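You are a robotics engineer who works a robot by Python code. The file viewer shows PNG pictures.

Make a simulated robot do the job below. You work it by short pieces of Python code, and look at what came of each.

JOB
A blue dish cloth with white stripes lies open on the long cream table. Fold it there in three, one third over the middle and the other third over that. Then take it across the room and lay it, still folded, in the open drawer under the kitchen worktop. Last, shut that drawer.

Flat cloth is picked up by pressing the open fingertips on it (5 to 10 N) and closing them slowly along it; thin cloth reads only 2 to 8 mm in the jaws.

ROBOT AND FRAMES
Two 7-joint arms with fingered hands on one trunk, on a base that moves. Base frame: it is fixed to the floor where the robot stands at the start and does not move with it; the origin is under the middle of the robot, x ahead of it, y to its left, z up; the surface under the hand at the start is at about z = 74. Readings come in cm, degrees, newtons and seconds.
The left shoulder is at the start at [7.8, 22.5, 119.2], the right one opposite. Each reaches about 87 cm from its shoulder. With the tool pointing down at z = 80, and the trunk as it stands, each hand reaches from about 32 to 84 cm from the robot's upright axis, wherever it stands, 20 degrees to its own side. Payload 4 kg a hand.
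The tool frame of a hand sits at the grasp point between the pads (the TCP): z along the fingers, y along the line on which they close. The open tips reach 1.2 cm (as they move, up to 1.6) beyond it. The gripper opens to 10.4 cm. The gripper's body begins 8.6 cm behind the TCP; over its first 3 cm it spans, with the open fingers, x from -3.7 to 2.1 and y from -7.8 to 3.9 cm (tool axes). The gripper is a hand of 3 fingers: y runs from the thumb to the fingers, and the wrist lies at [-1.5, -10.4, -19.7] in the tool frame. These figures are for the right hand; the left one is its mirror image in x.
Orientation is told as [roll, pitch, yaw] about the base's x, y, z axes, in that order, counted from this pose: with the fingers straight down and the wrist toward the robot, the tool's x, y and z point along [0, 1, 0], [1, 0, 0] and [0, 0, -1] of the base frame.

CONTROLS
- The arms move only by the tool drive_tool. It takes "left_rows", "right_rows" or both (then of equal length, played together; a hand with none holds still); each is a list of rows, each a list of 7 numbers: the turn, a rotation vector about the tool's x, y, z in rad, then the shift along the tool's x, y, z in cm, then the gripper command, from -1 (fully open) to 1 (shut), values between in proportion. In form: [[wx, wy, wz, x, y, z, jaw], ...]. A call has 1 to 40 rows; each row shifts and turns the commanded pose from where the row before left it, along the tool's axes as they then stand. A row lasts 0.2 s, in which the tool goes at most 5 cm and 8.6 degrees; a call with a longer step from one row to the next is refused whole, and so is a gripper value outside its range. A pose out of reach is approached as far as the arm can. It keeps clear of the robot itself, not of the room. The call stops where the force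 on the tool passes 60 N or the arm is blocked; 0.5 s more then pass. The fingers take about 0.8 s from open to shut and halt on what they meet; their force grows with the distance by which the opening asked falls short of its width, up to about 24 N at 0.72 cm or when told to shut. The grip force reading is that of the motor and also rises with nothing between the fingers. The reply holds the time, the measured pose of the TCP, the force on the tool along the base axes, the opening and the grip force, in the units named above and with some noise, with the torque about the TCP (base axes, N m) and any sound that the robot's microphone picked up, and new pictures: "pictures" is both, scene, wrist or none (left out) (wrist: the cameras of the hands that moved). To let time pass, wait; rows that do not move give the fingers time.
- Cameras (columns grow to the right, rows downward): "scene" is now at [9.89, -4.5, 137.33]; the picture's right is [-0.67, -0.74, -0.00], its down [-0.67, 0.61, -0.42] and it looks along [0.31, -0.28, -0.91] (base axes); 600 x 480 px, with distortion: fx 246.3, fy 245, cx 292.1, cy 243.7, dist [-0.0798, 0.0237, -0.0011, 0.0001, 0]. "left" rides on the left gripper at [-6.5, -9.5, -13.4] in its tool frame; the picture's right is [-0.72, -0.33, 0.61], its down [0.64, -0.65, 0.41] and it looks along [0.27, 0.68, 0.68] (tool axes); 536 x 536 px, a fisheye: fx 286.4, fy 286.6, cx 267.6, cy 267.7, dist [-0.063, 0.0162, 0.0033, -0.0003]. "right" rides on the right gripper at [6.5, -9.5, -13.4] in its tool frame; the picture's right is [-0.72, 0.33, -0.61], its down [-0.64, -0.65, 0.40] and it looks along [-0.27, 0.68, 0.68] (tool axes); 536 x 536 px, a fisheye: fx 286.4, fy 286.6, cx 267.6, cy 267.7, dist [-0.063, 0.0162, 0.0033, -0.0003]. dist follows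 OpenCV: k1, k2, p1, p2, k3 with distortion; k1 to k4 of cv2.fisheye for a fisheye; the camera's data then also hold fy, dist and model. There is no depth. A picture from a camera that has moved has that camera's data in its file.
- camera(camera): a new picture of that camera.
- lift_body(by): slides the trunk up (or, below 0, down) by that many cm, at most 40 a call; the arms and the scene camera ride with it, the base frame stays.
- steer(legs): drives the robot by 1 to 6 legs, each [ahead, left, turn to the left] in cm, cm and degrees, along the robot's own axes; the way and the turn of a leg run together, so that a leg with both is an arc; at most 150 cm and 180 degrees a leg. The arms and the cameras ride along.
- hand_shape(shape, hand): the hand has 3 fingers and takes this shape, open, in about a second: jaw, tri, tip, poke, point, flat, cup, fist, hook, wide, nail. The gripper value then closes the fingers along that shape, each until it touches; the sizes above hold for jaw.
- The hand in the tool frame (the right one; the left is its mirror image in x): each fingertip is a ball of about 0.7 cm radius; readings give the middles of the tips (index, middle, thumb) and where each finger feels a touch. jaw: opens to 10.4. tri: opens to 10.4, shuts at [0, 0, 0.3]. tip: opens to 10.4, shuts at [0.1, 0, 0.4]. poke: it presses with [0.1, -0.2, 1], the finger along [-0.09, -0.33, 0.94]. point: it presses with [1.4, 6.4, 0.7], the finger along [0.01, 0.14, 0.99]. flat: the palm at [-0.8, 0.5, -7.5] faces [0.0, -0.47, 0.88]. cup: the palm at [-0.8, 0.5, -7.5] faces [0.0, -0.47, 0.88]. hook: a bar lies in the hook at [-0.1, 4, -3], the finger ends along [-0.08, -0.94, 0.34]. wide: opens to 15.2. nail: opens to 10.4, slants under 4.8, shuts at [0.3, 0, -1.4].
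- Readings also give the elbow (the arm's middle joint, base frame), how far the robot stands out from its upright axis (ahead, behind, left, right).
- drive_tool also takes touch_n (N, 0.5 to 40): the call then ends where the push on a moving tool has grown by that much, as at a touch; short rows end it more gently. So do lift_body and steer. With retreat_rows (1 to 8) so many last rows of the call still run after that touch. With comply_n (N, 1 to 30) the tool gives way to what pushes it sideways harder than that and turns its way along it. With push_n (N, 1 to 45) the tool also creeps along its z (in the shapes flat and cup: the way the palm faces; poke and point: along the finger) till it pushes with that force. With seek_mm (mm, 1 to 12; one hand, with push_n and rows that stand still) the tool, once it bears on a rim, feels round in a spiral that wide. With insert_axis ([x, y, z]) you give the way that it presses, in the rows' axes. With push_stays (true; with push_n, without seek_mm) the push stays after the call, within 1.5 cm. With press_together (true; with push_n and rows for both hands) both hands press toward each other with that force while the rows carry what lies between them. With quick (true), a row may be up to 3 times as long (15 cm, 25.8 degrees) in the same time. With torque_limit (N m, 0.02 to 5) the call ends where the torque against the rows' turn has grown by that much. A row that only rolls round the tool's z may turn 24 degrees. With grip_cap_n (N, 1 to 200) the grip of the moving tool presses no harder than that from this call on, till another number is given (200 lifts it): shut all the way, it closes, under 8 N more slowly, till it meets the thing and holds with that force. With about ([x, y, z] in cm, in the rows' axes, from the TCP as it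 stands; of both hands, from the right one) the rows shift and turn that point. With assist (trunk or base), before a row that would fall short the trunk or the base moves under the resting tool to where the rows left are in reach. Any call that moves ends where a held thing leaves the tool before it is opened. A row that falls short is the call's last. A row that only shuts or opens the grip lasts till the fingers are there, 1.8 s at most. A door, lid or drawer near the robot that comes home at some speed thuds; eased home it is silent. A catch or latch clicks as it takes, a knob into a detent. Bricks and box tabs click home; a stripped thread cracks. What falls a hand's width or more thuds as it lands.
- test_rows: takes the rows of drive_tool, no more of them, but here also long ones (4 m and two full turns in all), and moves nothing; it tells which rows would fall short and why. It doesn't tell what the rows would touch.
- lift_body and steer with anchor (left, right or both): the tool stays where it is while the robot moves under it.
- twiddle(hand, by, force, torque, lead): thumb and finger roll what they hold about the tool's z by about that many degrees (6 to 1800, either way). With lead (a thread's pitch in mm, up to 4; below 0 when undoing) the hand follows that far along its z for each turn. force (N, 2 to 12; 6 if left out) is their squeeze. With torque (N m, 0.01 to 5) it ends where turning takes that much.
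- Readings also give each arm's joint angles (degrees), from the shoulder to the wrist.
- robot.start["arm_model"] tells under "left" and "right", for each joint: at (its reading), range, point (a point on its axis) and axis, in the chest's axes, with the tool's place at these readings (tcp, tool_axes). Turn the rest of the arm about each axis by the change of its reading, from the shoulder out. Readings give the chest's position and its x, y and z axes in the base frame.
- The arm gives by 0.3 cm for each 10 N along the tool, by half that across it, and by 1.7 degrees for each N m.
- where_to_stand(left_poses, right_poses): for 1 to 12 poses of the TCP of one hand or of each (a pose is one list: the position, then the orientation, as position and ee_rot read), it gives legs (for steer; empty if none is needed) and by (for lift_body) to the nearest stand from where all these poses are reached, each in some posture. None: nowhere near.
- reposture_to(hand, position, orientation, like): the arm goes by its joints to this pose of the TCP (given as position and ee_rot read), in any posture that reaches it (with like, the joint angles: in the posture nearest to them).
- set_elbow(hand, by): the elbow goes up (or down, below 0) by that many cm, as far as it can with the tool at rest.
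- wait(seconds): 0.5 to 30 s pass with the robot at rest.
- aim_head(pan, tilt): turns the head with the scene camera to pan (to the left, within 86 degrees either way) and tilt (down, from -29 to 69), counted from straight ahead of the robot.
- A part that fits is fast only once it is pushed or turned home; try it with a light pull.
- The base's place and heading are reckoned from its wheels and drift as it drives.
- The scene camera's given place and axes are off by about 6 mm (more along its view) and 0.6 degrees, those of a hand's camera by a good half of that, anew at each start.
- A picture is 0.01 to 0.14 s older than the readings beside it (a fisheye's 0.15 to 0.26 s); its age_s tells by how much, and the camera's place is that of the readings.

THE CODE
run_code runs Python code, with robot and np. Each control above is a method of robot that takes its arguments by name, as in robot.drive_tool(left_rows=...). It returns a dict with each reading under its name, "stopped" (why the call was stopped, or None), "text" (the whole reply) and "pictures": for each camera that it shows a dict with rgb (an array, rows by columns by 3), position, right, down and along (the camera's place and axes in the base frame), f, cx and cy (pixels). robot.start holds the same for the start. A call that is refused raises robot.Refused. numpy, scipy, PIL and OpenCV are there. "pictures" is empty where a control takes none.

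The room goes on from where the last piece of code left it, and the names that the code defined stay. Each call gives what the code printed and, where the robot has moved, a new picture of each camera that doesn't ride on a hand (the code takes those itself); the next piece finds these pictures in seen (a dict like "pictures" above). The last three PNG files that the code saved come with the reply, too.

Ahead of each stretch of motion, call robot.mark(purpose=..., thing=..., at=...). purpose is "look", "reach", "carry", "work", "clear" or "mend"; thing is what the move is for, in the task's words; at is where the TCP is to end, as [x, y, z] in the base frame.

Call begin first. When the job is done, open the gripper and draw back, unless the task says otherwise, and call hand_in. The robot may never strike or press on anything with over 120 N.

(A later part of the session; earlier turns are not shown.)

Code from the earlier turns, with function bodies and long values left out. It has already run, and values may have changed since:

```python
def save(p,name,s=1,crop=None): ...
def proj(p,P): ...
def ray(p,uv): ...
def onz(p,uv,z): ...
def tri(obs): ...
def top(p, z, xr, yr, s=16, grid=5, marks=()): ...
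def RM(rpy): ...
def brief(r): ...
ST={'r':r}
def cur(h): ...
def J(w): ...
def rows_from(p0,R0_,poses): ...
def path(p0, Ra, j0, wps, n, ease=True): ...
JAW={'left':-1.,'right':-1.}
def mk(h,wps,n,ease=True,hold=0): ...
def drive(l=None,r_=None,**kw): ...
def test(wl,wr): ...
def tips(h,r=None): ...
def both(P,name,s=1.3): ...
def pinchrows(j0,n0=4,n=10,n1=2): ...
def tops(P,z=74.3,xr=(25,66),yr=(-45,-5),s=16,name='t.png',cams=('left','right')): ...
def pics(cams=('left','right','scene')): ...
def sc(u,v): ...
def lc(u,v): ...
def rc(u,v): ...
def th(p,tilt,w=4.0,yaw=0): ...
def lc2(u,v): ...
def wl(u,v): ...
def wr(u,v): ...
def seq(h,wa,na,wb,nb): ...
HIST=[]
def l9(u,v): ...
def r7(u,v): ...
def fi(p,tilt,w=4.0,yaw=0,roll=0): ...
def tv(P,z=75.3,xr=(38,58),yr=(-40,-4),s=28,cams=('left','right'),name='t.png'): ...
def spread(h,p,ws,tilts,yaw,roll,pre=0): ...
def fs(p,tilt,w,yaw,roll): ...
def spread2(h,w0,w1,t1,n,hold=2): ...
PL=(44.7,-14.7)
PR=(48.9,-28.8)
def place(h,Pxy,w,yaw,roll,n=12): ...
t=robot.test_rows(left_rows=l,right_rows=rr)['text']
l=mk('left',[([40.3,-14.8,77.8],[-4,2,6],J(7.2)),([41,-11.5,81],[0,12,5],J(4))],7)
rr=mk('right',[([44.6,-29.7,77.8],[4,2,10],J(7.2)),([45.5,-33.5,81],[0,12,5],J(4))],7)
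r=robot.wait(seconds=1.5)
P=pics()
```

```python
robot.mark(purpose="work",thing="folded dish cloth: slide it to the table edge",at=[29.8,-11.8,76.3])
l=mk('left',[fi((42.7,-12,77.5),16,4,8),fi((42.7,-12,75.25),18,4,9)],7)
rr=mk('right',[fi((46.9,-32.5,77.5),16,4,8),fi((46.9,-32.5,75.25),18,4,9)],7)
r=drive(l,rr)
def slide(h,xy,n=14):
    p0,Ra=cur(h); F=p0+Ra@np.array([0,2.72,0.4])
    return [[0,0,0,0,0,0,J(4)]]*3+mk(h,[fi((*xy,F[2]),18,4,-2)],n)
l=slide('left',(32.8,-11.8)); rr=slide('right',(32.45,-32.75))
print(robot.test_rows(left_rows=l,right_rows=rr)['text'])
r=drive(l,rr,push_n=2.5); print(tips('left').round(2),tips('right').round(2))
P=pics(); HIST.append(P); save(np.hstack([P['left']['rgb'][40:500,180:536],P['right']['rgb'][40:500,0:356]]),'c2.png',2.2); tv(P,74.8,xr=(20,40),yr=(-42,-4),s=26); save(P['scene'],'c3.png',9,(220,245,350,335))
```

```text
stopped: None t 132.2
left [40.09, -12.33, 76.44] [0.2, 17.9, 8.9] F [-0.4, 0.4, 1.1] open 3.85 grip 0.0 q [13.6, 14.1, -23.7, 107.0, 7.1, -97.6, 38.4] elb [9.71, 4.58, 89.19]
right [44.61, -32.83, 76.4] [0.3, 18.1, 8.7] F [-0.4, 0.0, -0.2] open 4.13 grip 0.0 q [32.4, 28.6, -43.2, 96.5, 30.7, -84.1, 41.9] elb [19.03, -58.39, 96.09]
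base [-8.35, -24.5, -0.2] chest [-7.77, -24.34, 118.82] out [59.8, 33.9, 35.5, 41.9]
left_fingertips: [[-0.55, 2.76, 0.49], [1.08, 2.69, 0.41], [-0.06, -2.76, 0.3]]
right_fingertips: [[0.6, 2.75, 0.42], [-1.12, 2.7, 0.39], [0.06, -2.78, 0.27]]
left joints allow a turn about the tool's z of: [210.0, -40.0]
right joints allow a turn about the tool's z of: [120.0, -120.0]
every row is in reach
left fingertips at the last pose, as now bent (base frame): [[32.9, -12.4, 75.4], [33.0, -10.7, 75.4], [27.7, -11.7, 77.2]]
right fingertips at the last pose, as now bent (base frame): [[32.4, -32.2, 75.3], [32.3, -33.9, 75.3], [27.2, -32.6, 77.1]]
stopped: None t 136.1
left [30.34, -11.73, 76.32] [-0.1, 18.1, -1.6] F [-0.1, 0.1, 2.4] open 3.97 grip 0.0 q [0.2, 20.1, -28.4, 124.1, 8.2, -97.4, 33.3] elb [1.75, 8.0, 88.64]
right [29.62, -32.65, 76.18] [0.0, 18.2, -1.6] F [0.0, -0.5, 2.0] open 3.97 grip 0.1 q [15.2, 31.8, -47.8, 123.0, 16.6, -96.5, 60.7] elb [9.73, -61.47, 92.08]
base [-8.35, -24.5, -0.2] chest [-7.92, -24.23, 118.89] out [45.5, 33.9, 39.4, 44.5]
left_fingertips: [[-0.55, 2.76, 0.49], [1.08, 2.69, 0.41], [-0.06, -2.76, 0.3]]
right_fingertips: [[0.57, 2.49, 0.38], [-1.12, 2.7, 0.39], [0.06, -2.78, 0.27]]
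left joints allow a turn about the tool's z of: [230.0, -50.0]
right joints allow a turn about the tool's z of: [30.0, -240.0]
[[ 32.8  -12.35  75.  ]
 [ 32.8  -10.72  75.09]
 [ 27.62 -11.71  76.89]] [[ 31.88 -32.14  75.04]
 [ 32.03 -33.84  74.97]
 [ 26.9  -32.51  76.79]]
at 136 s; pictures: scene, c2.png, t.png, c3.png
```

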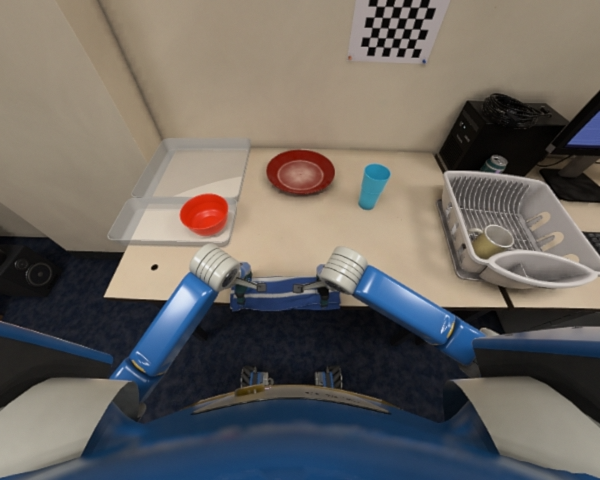

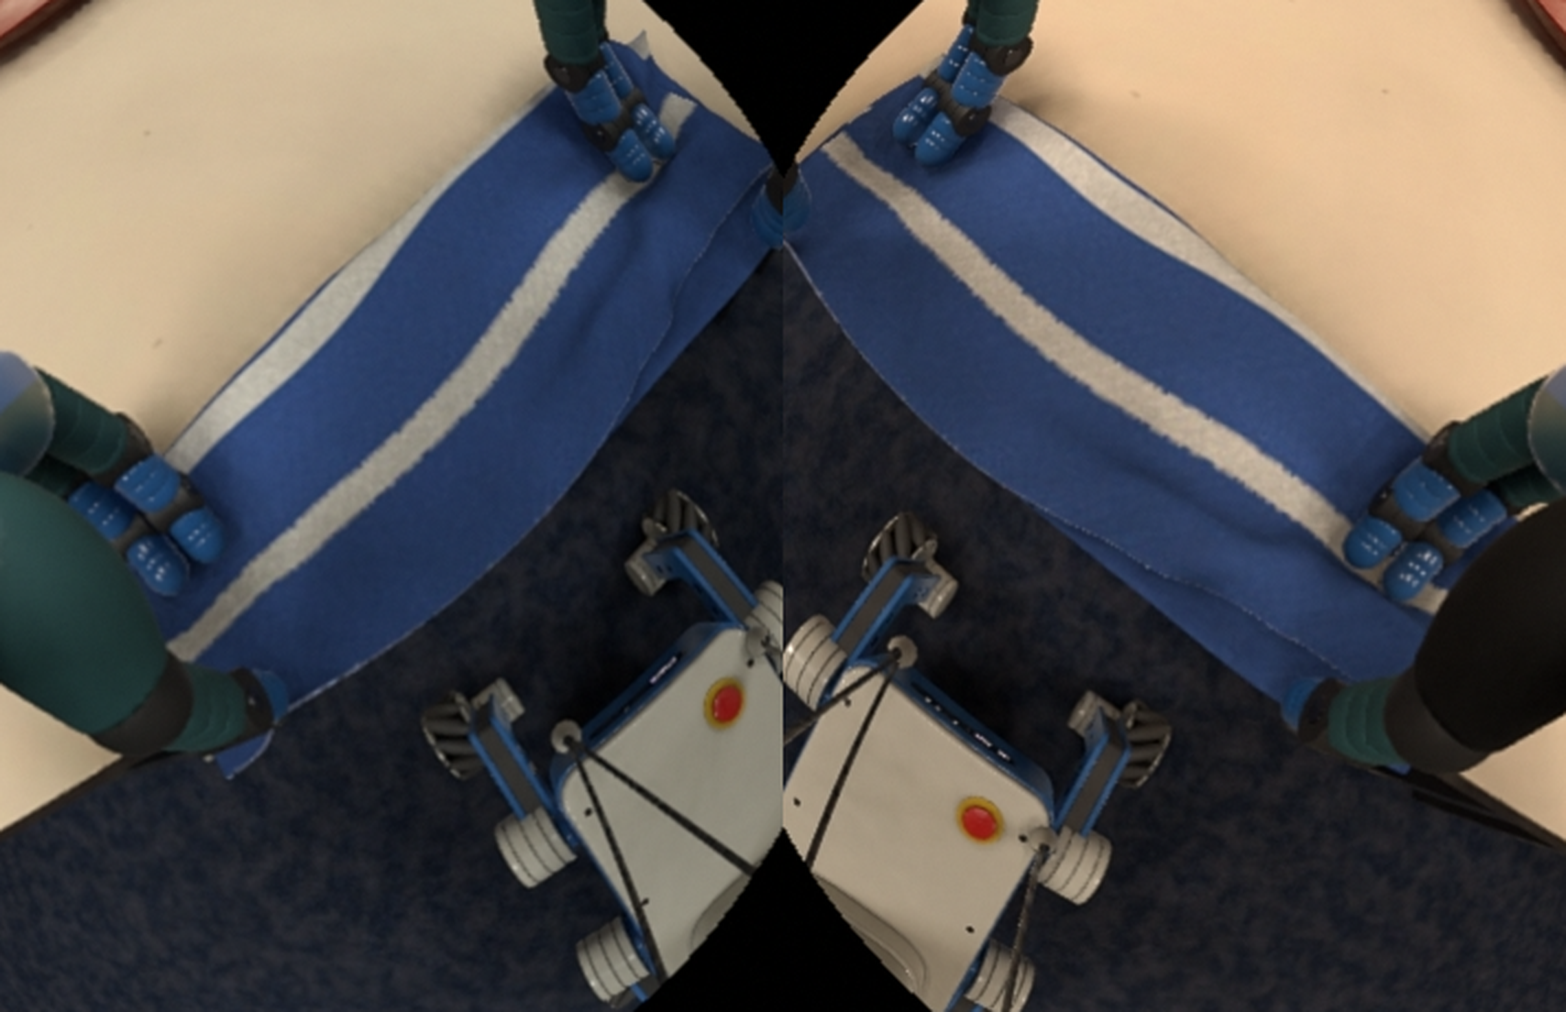

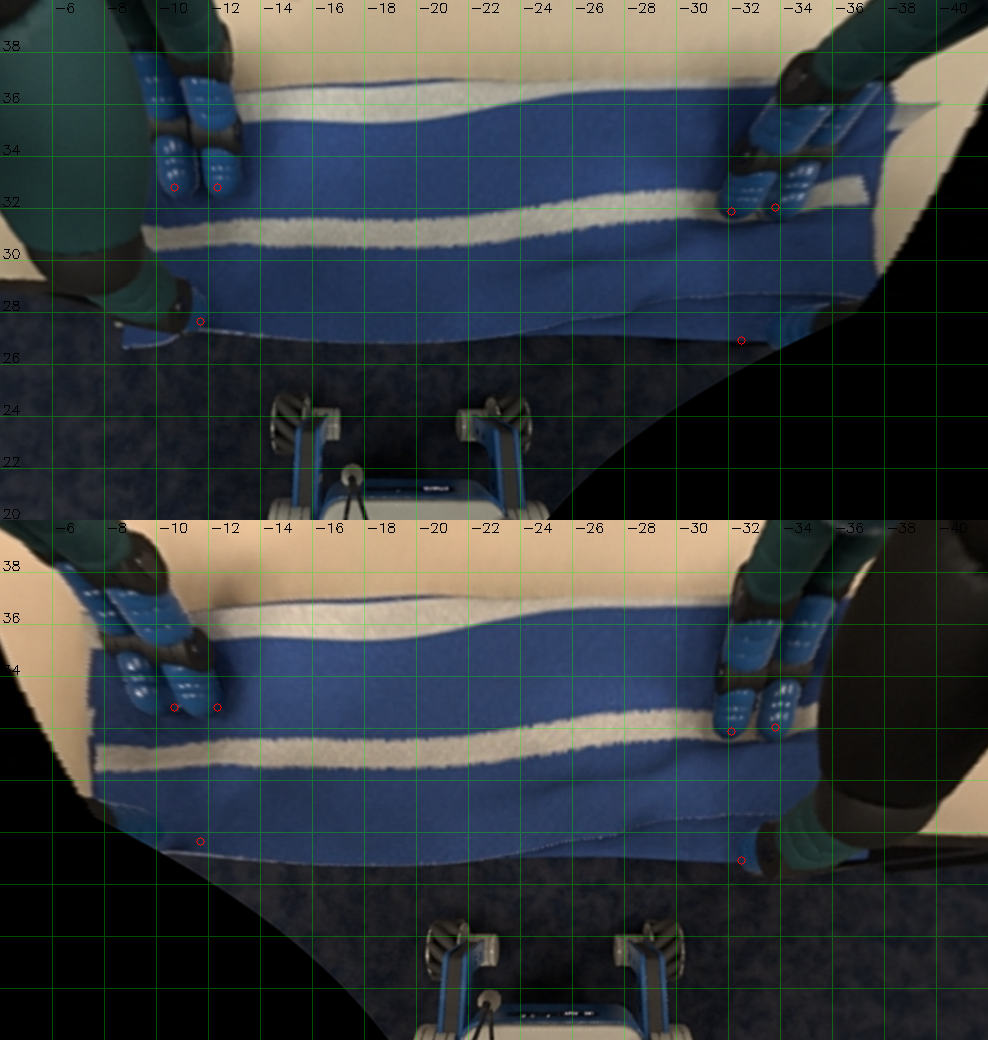

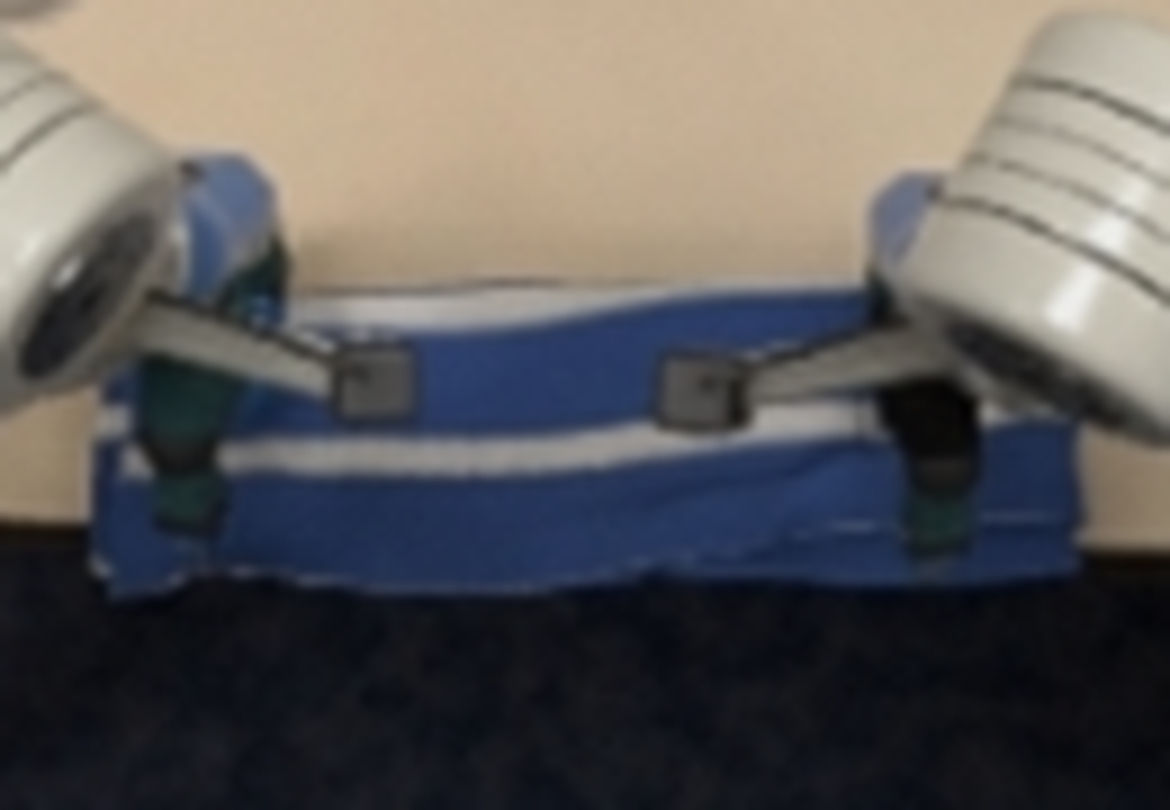

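```python
def slide(h,dx,n=5):
    p0,Ra=cur(h); return mk(h,[(p0+[dx,0,0],Ra,J(4))],n)
r=drive(slide('left',-1.6),slide('right',-2.4),push_n=3); print(tips('left').round(2),tips('right').round(2))
P=pics(); HIST.append(P); save(np.hstack([P['left']['rgb'][40:500,180:536],P['right']['rgb'][40:500,0:356]]),'c2.png',2.2); tv(P,74.3,xr=(20,40),yr=(-42,-4),s=26); save(P['scene'],'c3.png',9,(220,245,350,335))
```

```text
stopped: None t 137.5
left [28.76, -11.79, 76.35] [-0.1, 18.1, -1.6] F [0.4, 0.4, 1.2] open 3.95 grip 0.0 q [-2.0, 20.6, -29.3, 126.6, 7.2, -97.7, 33.8] elb [0.31, 8.21, 88.54]
right [27.26, -32.67, 76.19] [0.1, 18.3, -1.6] F [0.1, 0.1, 0.2] open 4.06 grip 0.1 q [12.7, 32.5, -49.3, 126.6, 14.6, -97.7, 62.0] elb [7.96, -61.82, 92.12]
base [-8.35, -24.5, -0.2] chest [-7.93, -24.23, 118.88] out [43.9, 33.9, 39.6, 45.0]
left_fingertips: [[-0.55, 2.76, 0.49], [1.08, 2.69, 0.41], [-0.06, -2.76, 0.3]]
right_fingertips: [[0.52, 2.66, 0.37], [-1.12, 2.7, 0.39], [0.06, -2.78, 0.27]]
left joints allow a turn about the tool's z of: [240.0, -50.0]
right joints allow a turn about the tool's z of: [20.0, -250.0]
[[ 31.22 -12.41  75.03]
 [ 31.22 -10.78  75.12]
 [ 26.04 -11.77  76.92]] [[ 29.68 -32.22  75.  ]
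 [ 29.67 -33.86  74.97]
 [ 24.54 -32.53  76.81]]
at 138 s; pictures: scene, c2.png, t.png, c3.png
```

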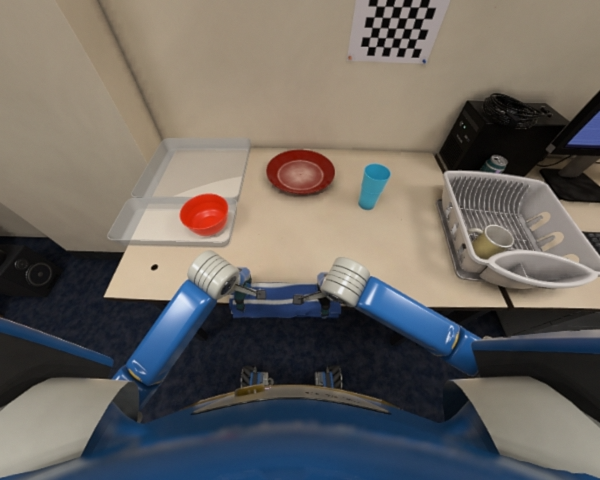

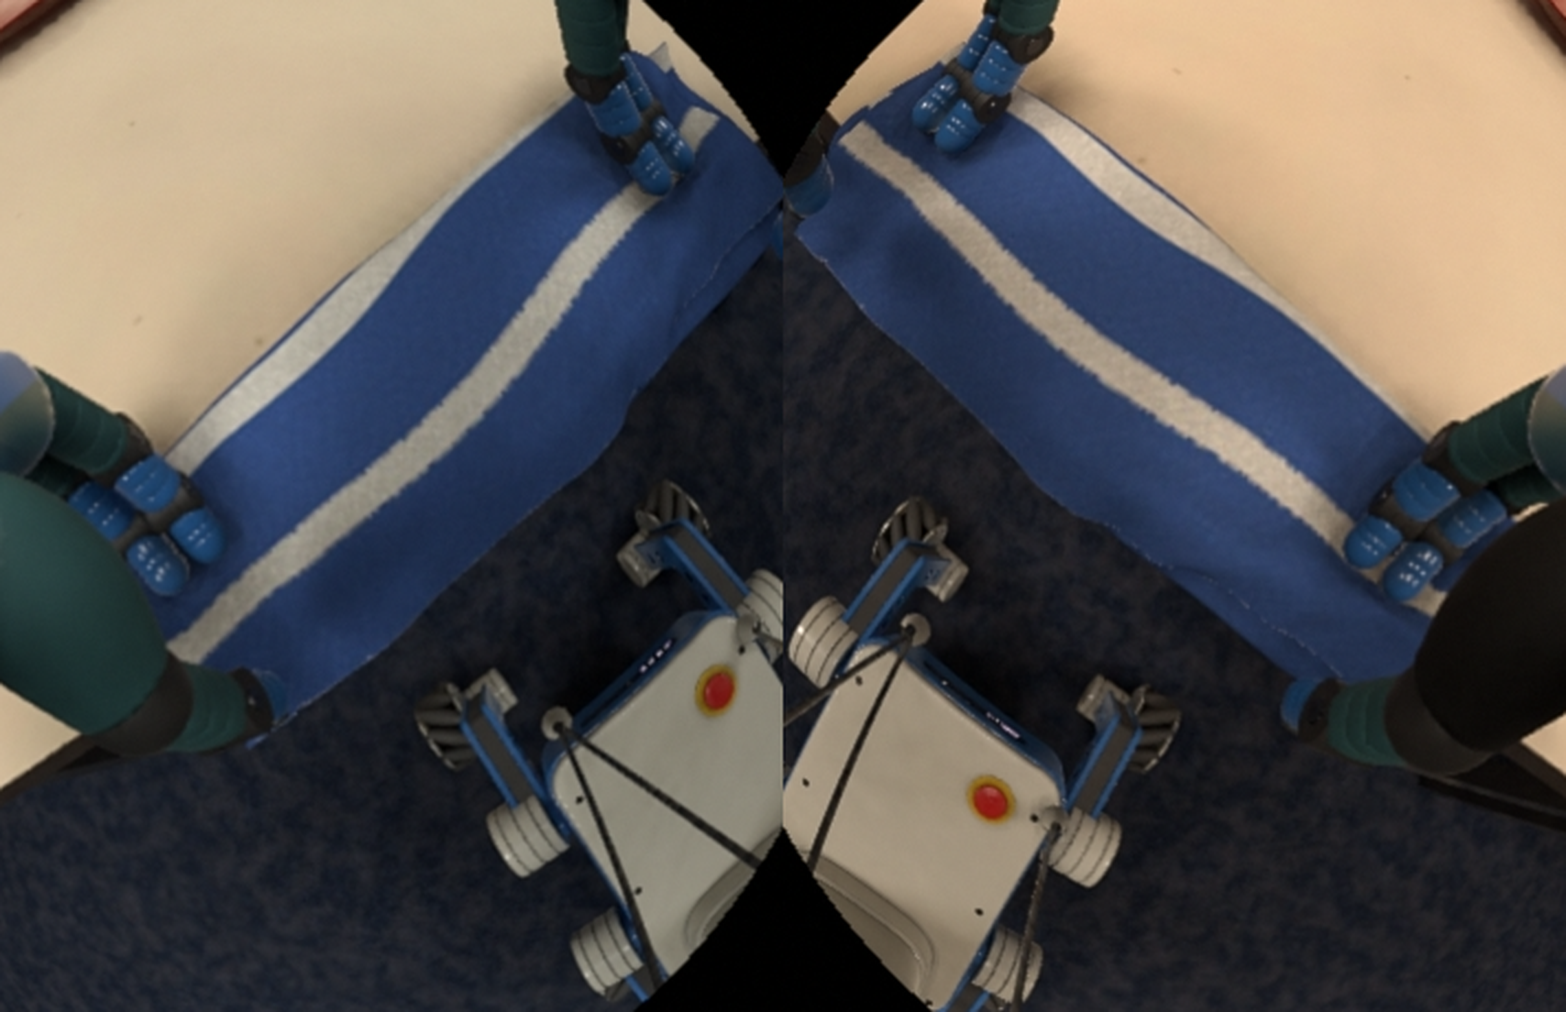

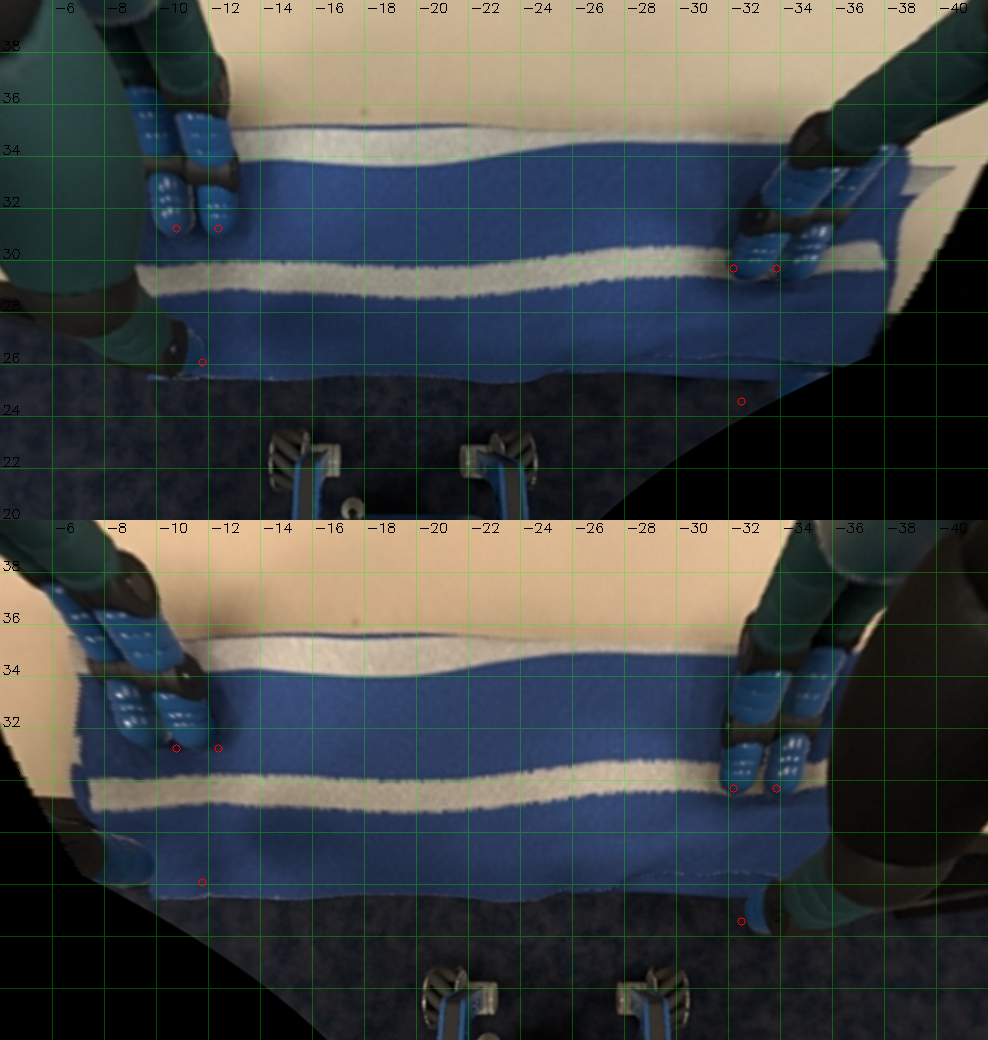

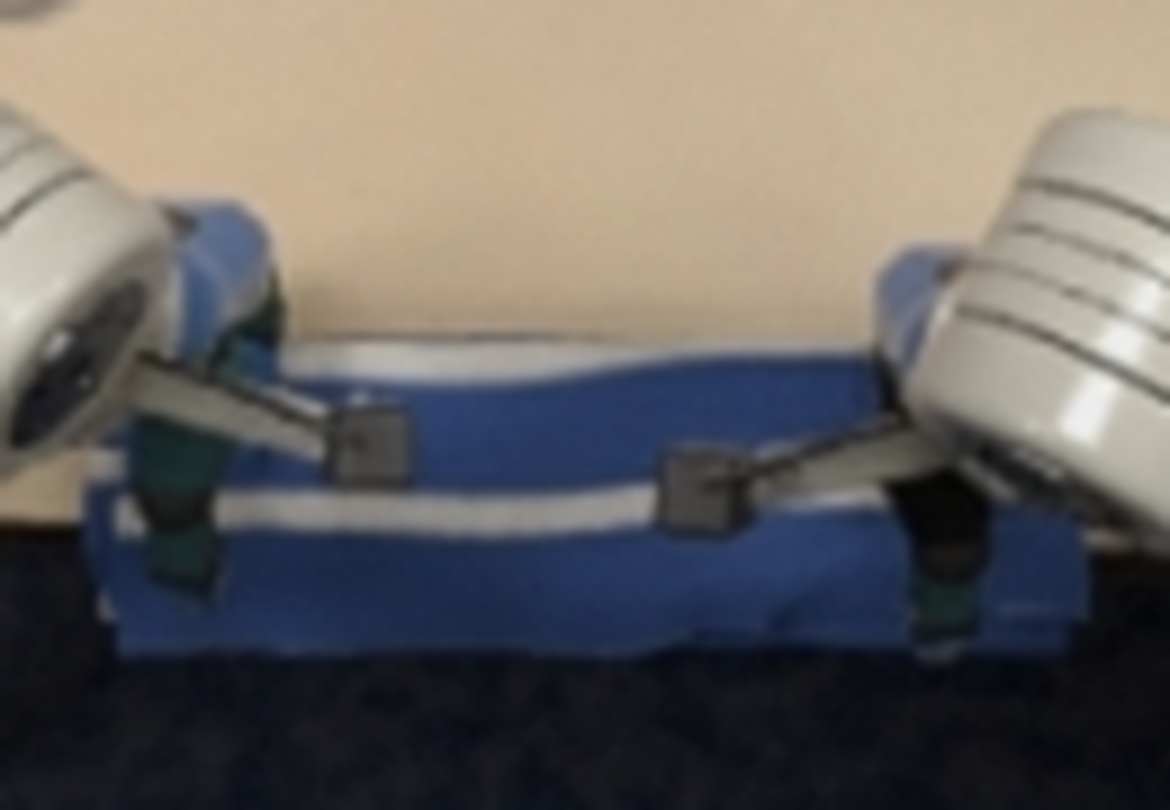

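```python
w=robot.where_to_stand(left_poses=[[27.5,-12,74.4,0,-70,-2],[20,-12,74.4,0,-70,-2]],right_poses=[[27,-32.5,74.4,0,-70,-2],[20,-32.5,74.4,0,-70,-2]]); print(w['text'])
robot.mark(purpose="reach",thing="folded dish cloth, overhanging side",at=[26.9,-32.5,74.4])
rr=mk('right',[([27.3,-32.8,78],[0,15,-2],J(4.3)),([30,-33.5,81],[0,0,-2],J(6))],5)
r=drive(None,rr)
r=robot.steer(legs=[[-20,0,0]],anchor='left'); ST['r']=r; brief(r)
P=pics(); HIST.append(P); both(P,'w.png',1.5); save(P['scene'],'c3.png',8,(220,160,360,260))
```

```text
legs: [[-15.0, 0.0, 0.0]]
by: -10.0
stopped: None t 139.2
left [28.79, -11.79, 76.36] [-0.1, 18.1, -1.6] F [0.0, -0.1, 1.3] open 3.92 grip 0.1 q [-2.0, 20.6, -29.3, 126.6, 7.3, -97.7, 33.8] elb [0.33, 8.08, 88.35]
right [30.03, -33.6, 80.98] [-0.4, -0.1, -2.3] F [0.2, -0.3, 0.6] open 5.8 grip 0.0 q [12.5, 36.2, -52.8, 135.6, -2.5, -95.6, 65.4] elb [7.93, -63.41, 93.03]
base [-8.35, -24.51, -0.2] chest [-7.93, -24.25, 118.88] out [45.1, 33.9, 39.6, 46.7]
left_fingertips: [[-0.55, 2.76, 0.49], [0.97, 2.68, 0.41], [-0.06, -2.76, 0.3]]
right_fingertips: [[0.56, 3.66, 0.38], [-1.08, 3.76, 0.38], [0.01, -3.79, 0.3]]
right joints allow a turn about the tool's z of: [50.0, -280.0]
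stopped: None t 144.3
left [28.4, -11.78, 76.32] [-0.1, 18.1, -1.6] F [-0.5, 0.2, 1.1] open 3.87 grip 0.0 q [26.3, 14.6, -20.6, 88.1, 15.6, -88.9, 25.7] elb [-3.79, 3.95, 92.29]
right [9.81, -33.52, 80.9] [-0.3, 0.0, -2.3] F [0.2, 0.2, 0.7] open 5.8 grip 0.2 q [12.4, 36.2, -52.8, 135.8, -2.5, -95.7, 65.4] elb [-12.75, -63.49, 92.81]
base [-28.52, -24.34, -0.3] chest [-28.33, -24.33, 119.01] out [63.9, 33.4, 35.3, 46.7]
left_fingertips: [[-0.55, 2.76, 0.49], [1.12, 2.74, 0.38], [-0.06, -2.76, 0.3]]
right_fingertips: [[0.56, 3.66, 0.38], [-1.08, 3.76, 0.38], [0.01, -3.79, 0.3]]
at 144 s; pictures: scene, w.png, c3.png
```

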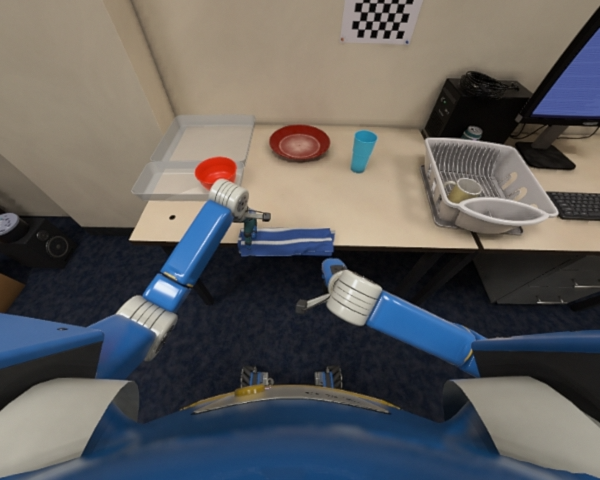

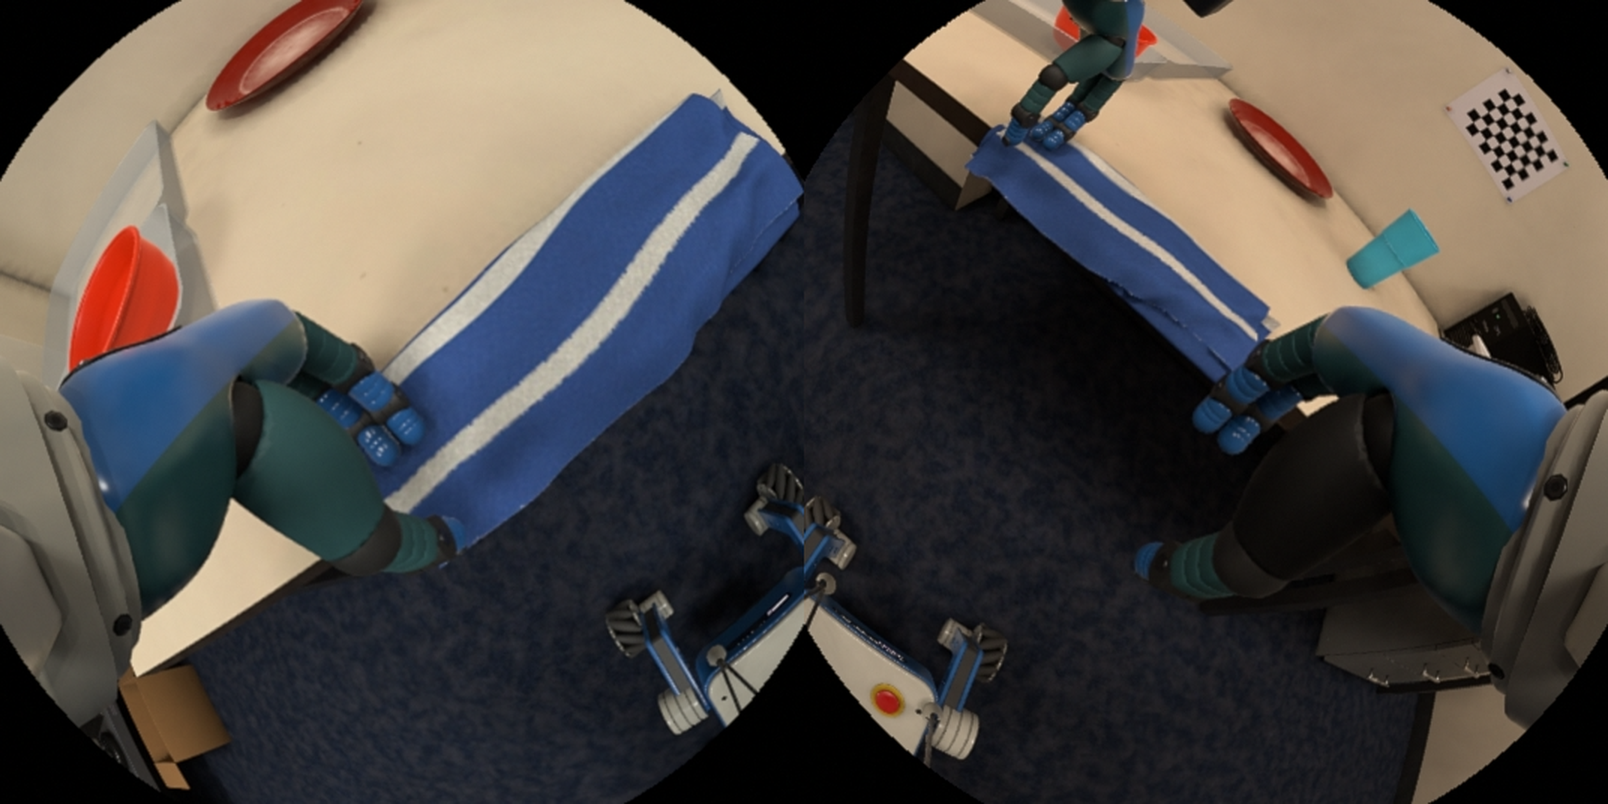

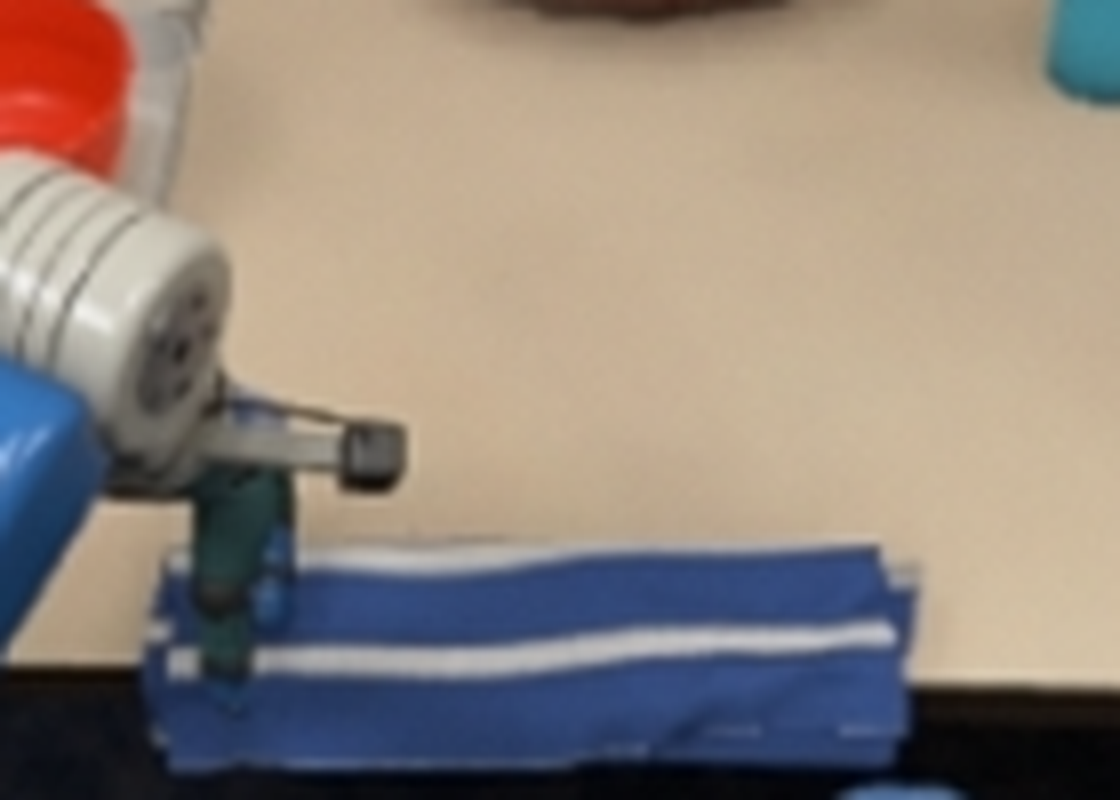

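```python
for T in (-70,-60,-50):
    print(T); 
    rr=mk('right',[([16,-32.8,77],[0,T*0.6,-2],J(7.5)),([21,-32.5,74.4],[0,T,-2],J(8)),([26.9,-32.5,74.4],[0,T,-2],J(8))],16)
    l=mk('left',[([28,-11.8,79],[0,12,-2],J(5)),([21,-11.8,79],[0,T*0.4,-2],J(7.5)),([20.5,-12,74.4],[0,T,-2],J(8)),([27.5,-12,74.4],[0,T,-2],J(8))],20)
    print(robot.test_rows(right_rows=rr)['text']); print(robot.test_rows(left_rows=l)['text'])
def c8(u,v): return (220+u/8-.5,160+v/8-.5)
save(P['right'],'c2.png',5,(90,70,330,290))
```

```text
-70
every row is in reach
right fingertips at the last pose, as now bent (base frame): [[28.5, -32.0, 77.9], [28.5, -33.7, 77.9], [25.9, -32.5, 70.9]]
every row is in reach
left fingertips at the last pose, as now bent (base frame): [[28.8, -12.6, 76.9], [28.9, -10.9, 76.9], [26.9, -12.0, 71.7]]
-60
every row is in reach
right fingertips at the last pose, as now bent (base frame): [[29.1, -32.0, 77.6], [29.0, -33.7, 77.6], [25.2, -32.5, 71.1]]
every row is in reach
left fingertips at the last pose, as now bent (base frame): [[29.2, -12.7, 76.6], [29.3, -11.0, 76.6], [26.4, -12.0, 71.9]]
-50
every row is in reach
right fingertips at the last pose, as now bent (base frame): [[29.6, -32.0, 77.2], [29.5, -33.7, 77.2], [24.7, -32.4, 71.5]]
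every row is in reach
left fingertips at the last pose, as now bent (base frame): [[29.6, -12.6, 76.3], [29.7, -10.9, 76.3], [26.0, -11.9, 72.1]]
at 144 s; pictures: scene, c2.png
```

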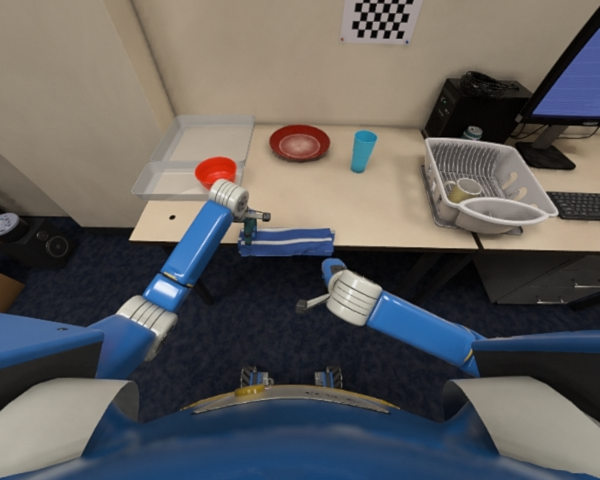

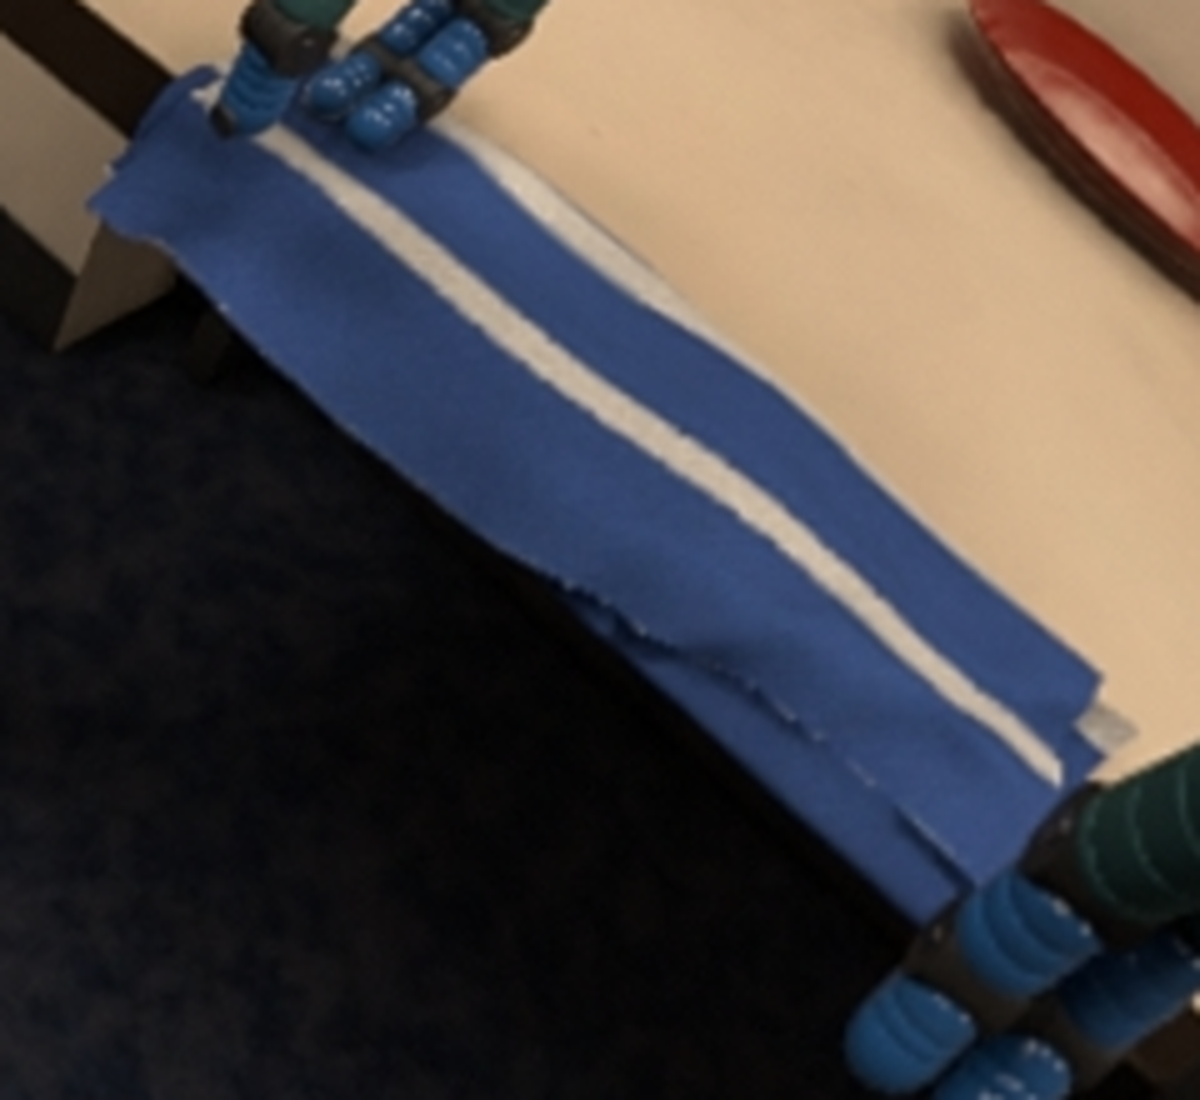

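```python
T=-72
rr=mk('right',[([15.5,-32.8,77.3],[0,T*0.55,-2],J(7.5)),([21.5,-32.3,74.4],[0,T,-2],J(8))],14)
r=drive(None,rr); print(tips('right').round(2))
P=pics(); HIST.append(P); save(P['right'],'c2.png',2.2); save(P['scene'],'c3.png',8,(220,190,360,290))
print(P['right']['position'])
```

```text
stopped: None t 147.6
left [28.41, -11.77, 76.32] [-0.2, 18.1, -1.6] F [-0.5, -0.4, 1.0] open 3.92 grip 0.1 q [26.3, 14.6, -20.7, 88.0, 15.6, -88.9, 25.7] elb [-3.79, 3.95, 92.29]
right [21.59, -32.35, 74.46] [0.0, -72.1, -2.0] F [-0.4, 1.2, -0.2] open 7.8 grip 0.0 q [13.7, 23.1, -73.0, 75.9, -95.6, -81.8, 126.9] elb [-12.56, -56.22, 89.79]
base [-28.52, -24.34, -0.3] chest [-28.32, -24.31, 119.05] out [63.9, 33.4, 35.3, 39.6]
left_fingertips: [[-0.55, 2.76, 0.49], [1.21, 2.65, 0.37], [-0.06, -2.76, 0.3]]
right_fingertips: [[0.57, 4.61, 0.5], [-1.05, 4.68, 0.36], [-0.02, -4.82, 0.27]]
right joints allow a turn about the tool's z of: [80.0, -300.0]
[[ 23.5  -31.85  78.69]
 [ 23.33 -33.46  78.8 ]
 [ 20.37 -32.33  69.79]]
[  6.05 -25.25  69.64]
at 148 s; pictures: scene, c2.png, c3.png
```

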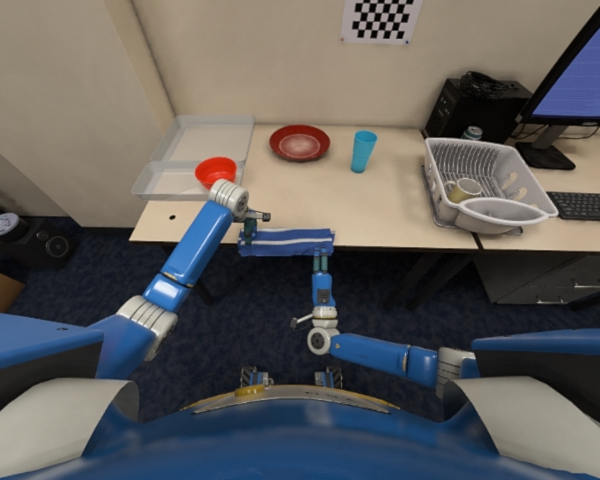

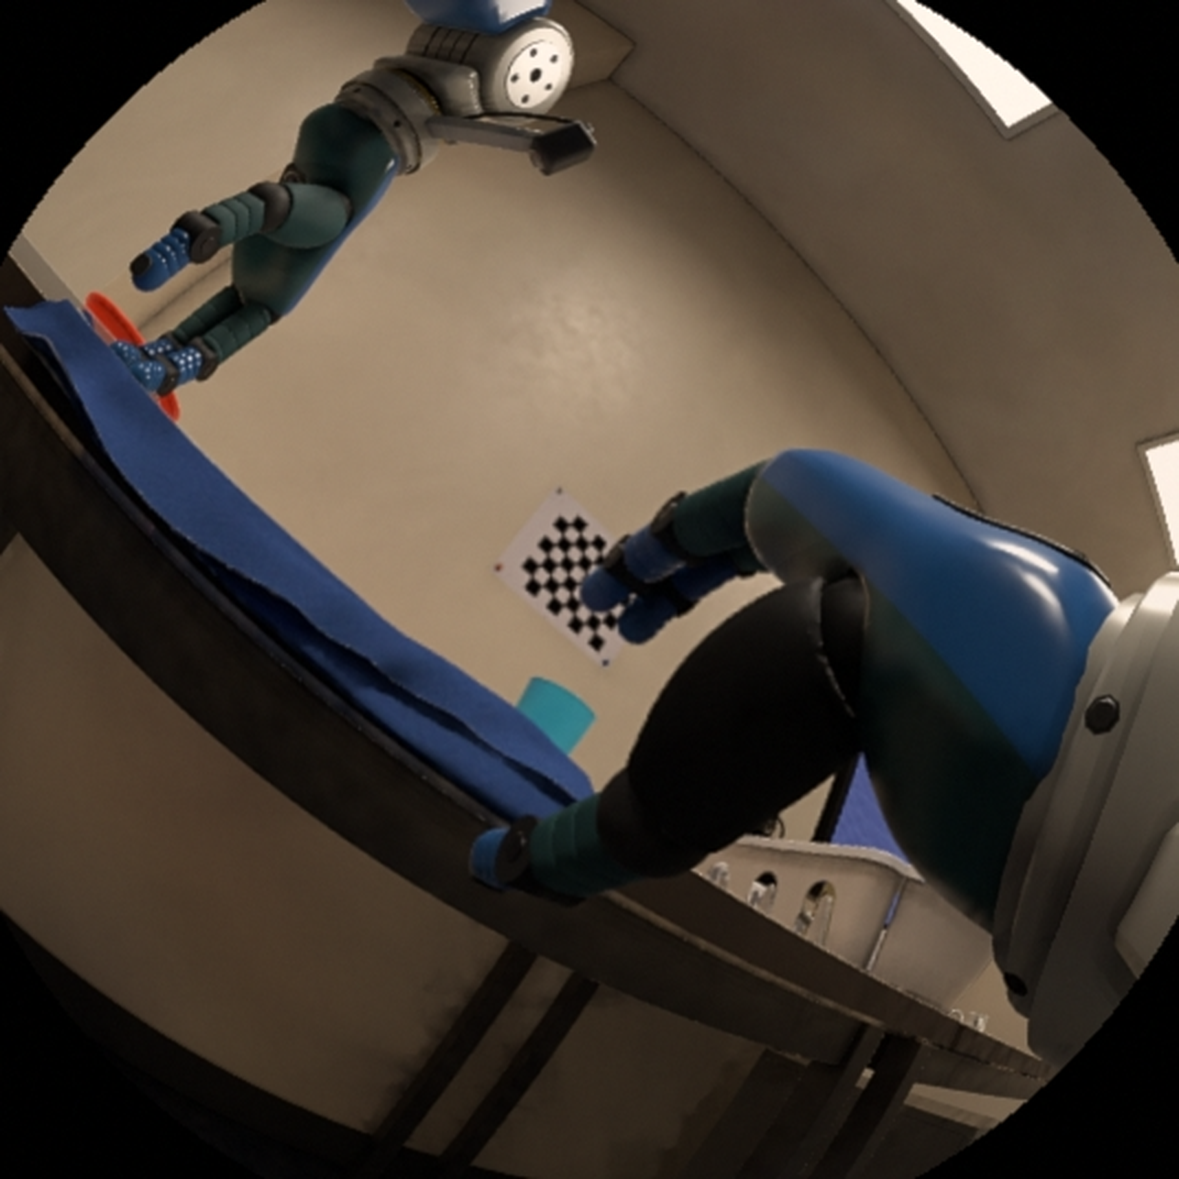

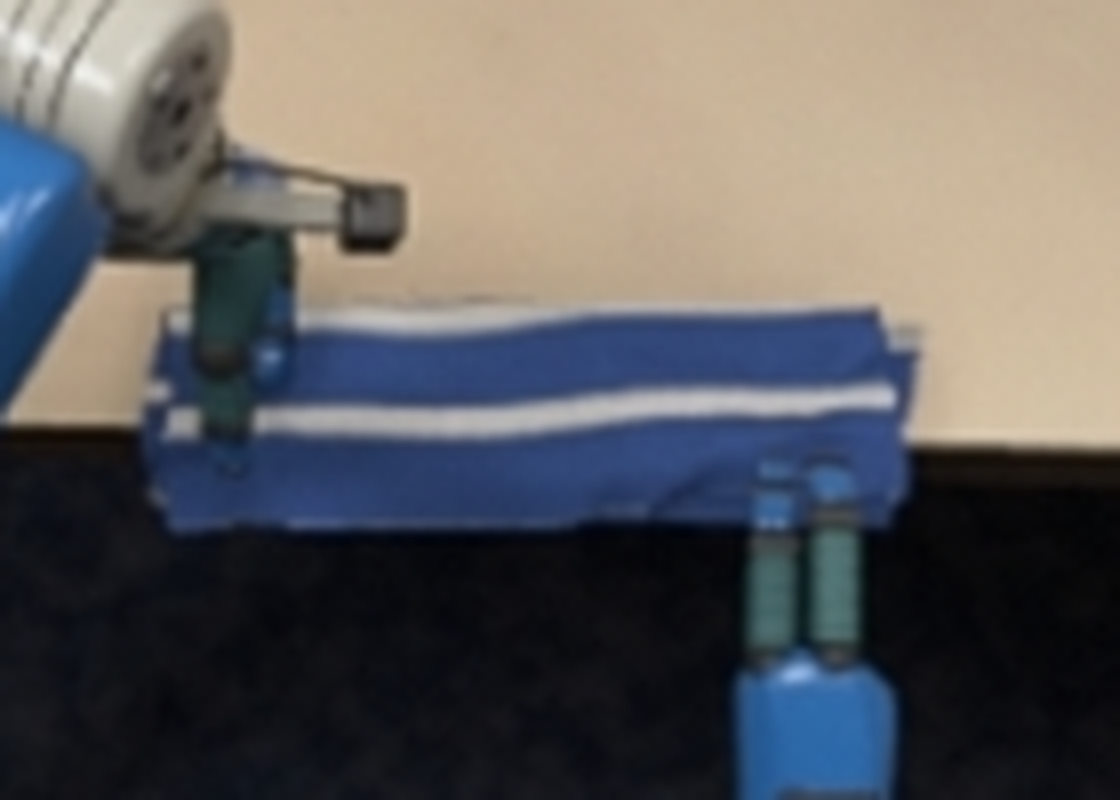

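```python
def onx(p,uv,x):
    o,d=ray(p,uv); return o+d*(x-o[0])/d[0]
q=lambda u,v:(u/2.2-.3,v/2.2-.3)
for n,uv,x in (('near fold bottom',(470,798),25.3),('near fold bottom2',(330,672),25.3),('top flap edge',(500,755),25.6),('top flap edge mid',(200,545),25.3),('table top edge',(745,838),27.7),('table lower edge',(700,875),27.7),('left corner',(8,310),25)):
    print(n,onx(P['right'],q(*uv),x).round(1))
Q=HIST[-2]
print('edge from left cam',[onz(P['left'],wl(*uv),74.1).round(1) for uv in ((140,672),(230,612),(318,556))])
print('edge from right cam earlier',[onz(Q['right'],wr(*uv),74.1).round(1) for uv in ((905,60),(950,95),(988,127),(1298,404))])
print('edge from scene',[onz(P['scene'],(220+u/8-.5,190+v/8-.5),74.1).round(1) for u,v in ((10,428),(135,430),(920,449),(1110,454))])
print('fingers in scene',onz(P['scene'],(220+778/8-.5,190+478/8-.5),78.7).round(1))
tv(P,74.1,xr=(20,40),yr=(-42,4),s=24,cams=('left',))
```

```text
near fold bottom [ 25.3 -32.6  71.2]
near fold bottom2 [ 25.3 -26.6  71.6]
top flap edge [ 25.6 -32.7  73. ]
top flap edge mid [ 25.3 -20.9  71.8]
table top edge [ 27.7 -46.6  76.7]
table lower edge [ 27.7 -45.   73.9]
left corner [25.  -8.4 72.2]
edge from left cam [array([30.7, 26.8, 74.1]), array([30. ,  5.6, 74.1]), array([29.4, -4. , 74.1])]
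edge from right cam earlier [array([30.4, 10.3, 74.1]), array([29.9,  0.7, 74.1]), array([29.3, -6.1, 74.1]), array([ 28.1, -43.9,  74.1])]
edge from scene [array([29.7, -1.3, 74.1]), array([29.6, -6.4, 74.1]), array([ 28.7, -37.8,  74.1]), array([ 28.4, -45.4,  74.1])]
fingers in scene [ 24.2 -31.5  78.7]
at 148 s; pictures: t.png
```

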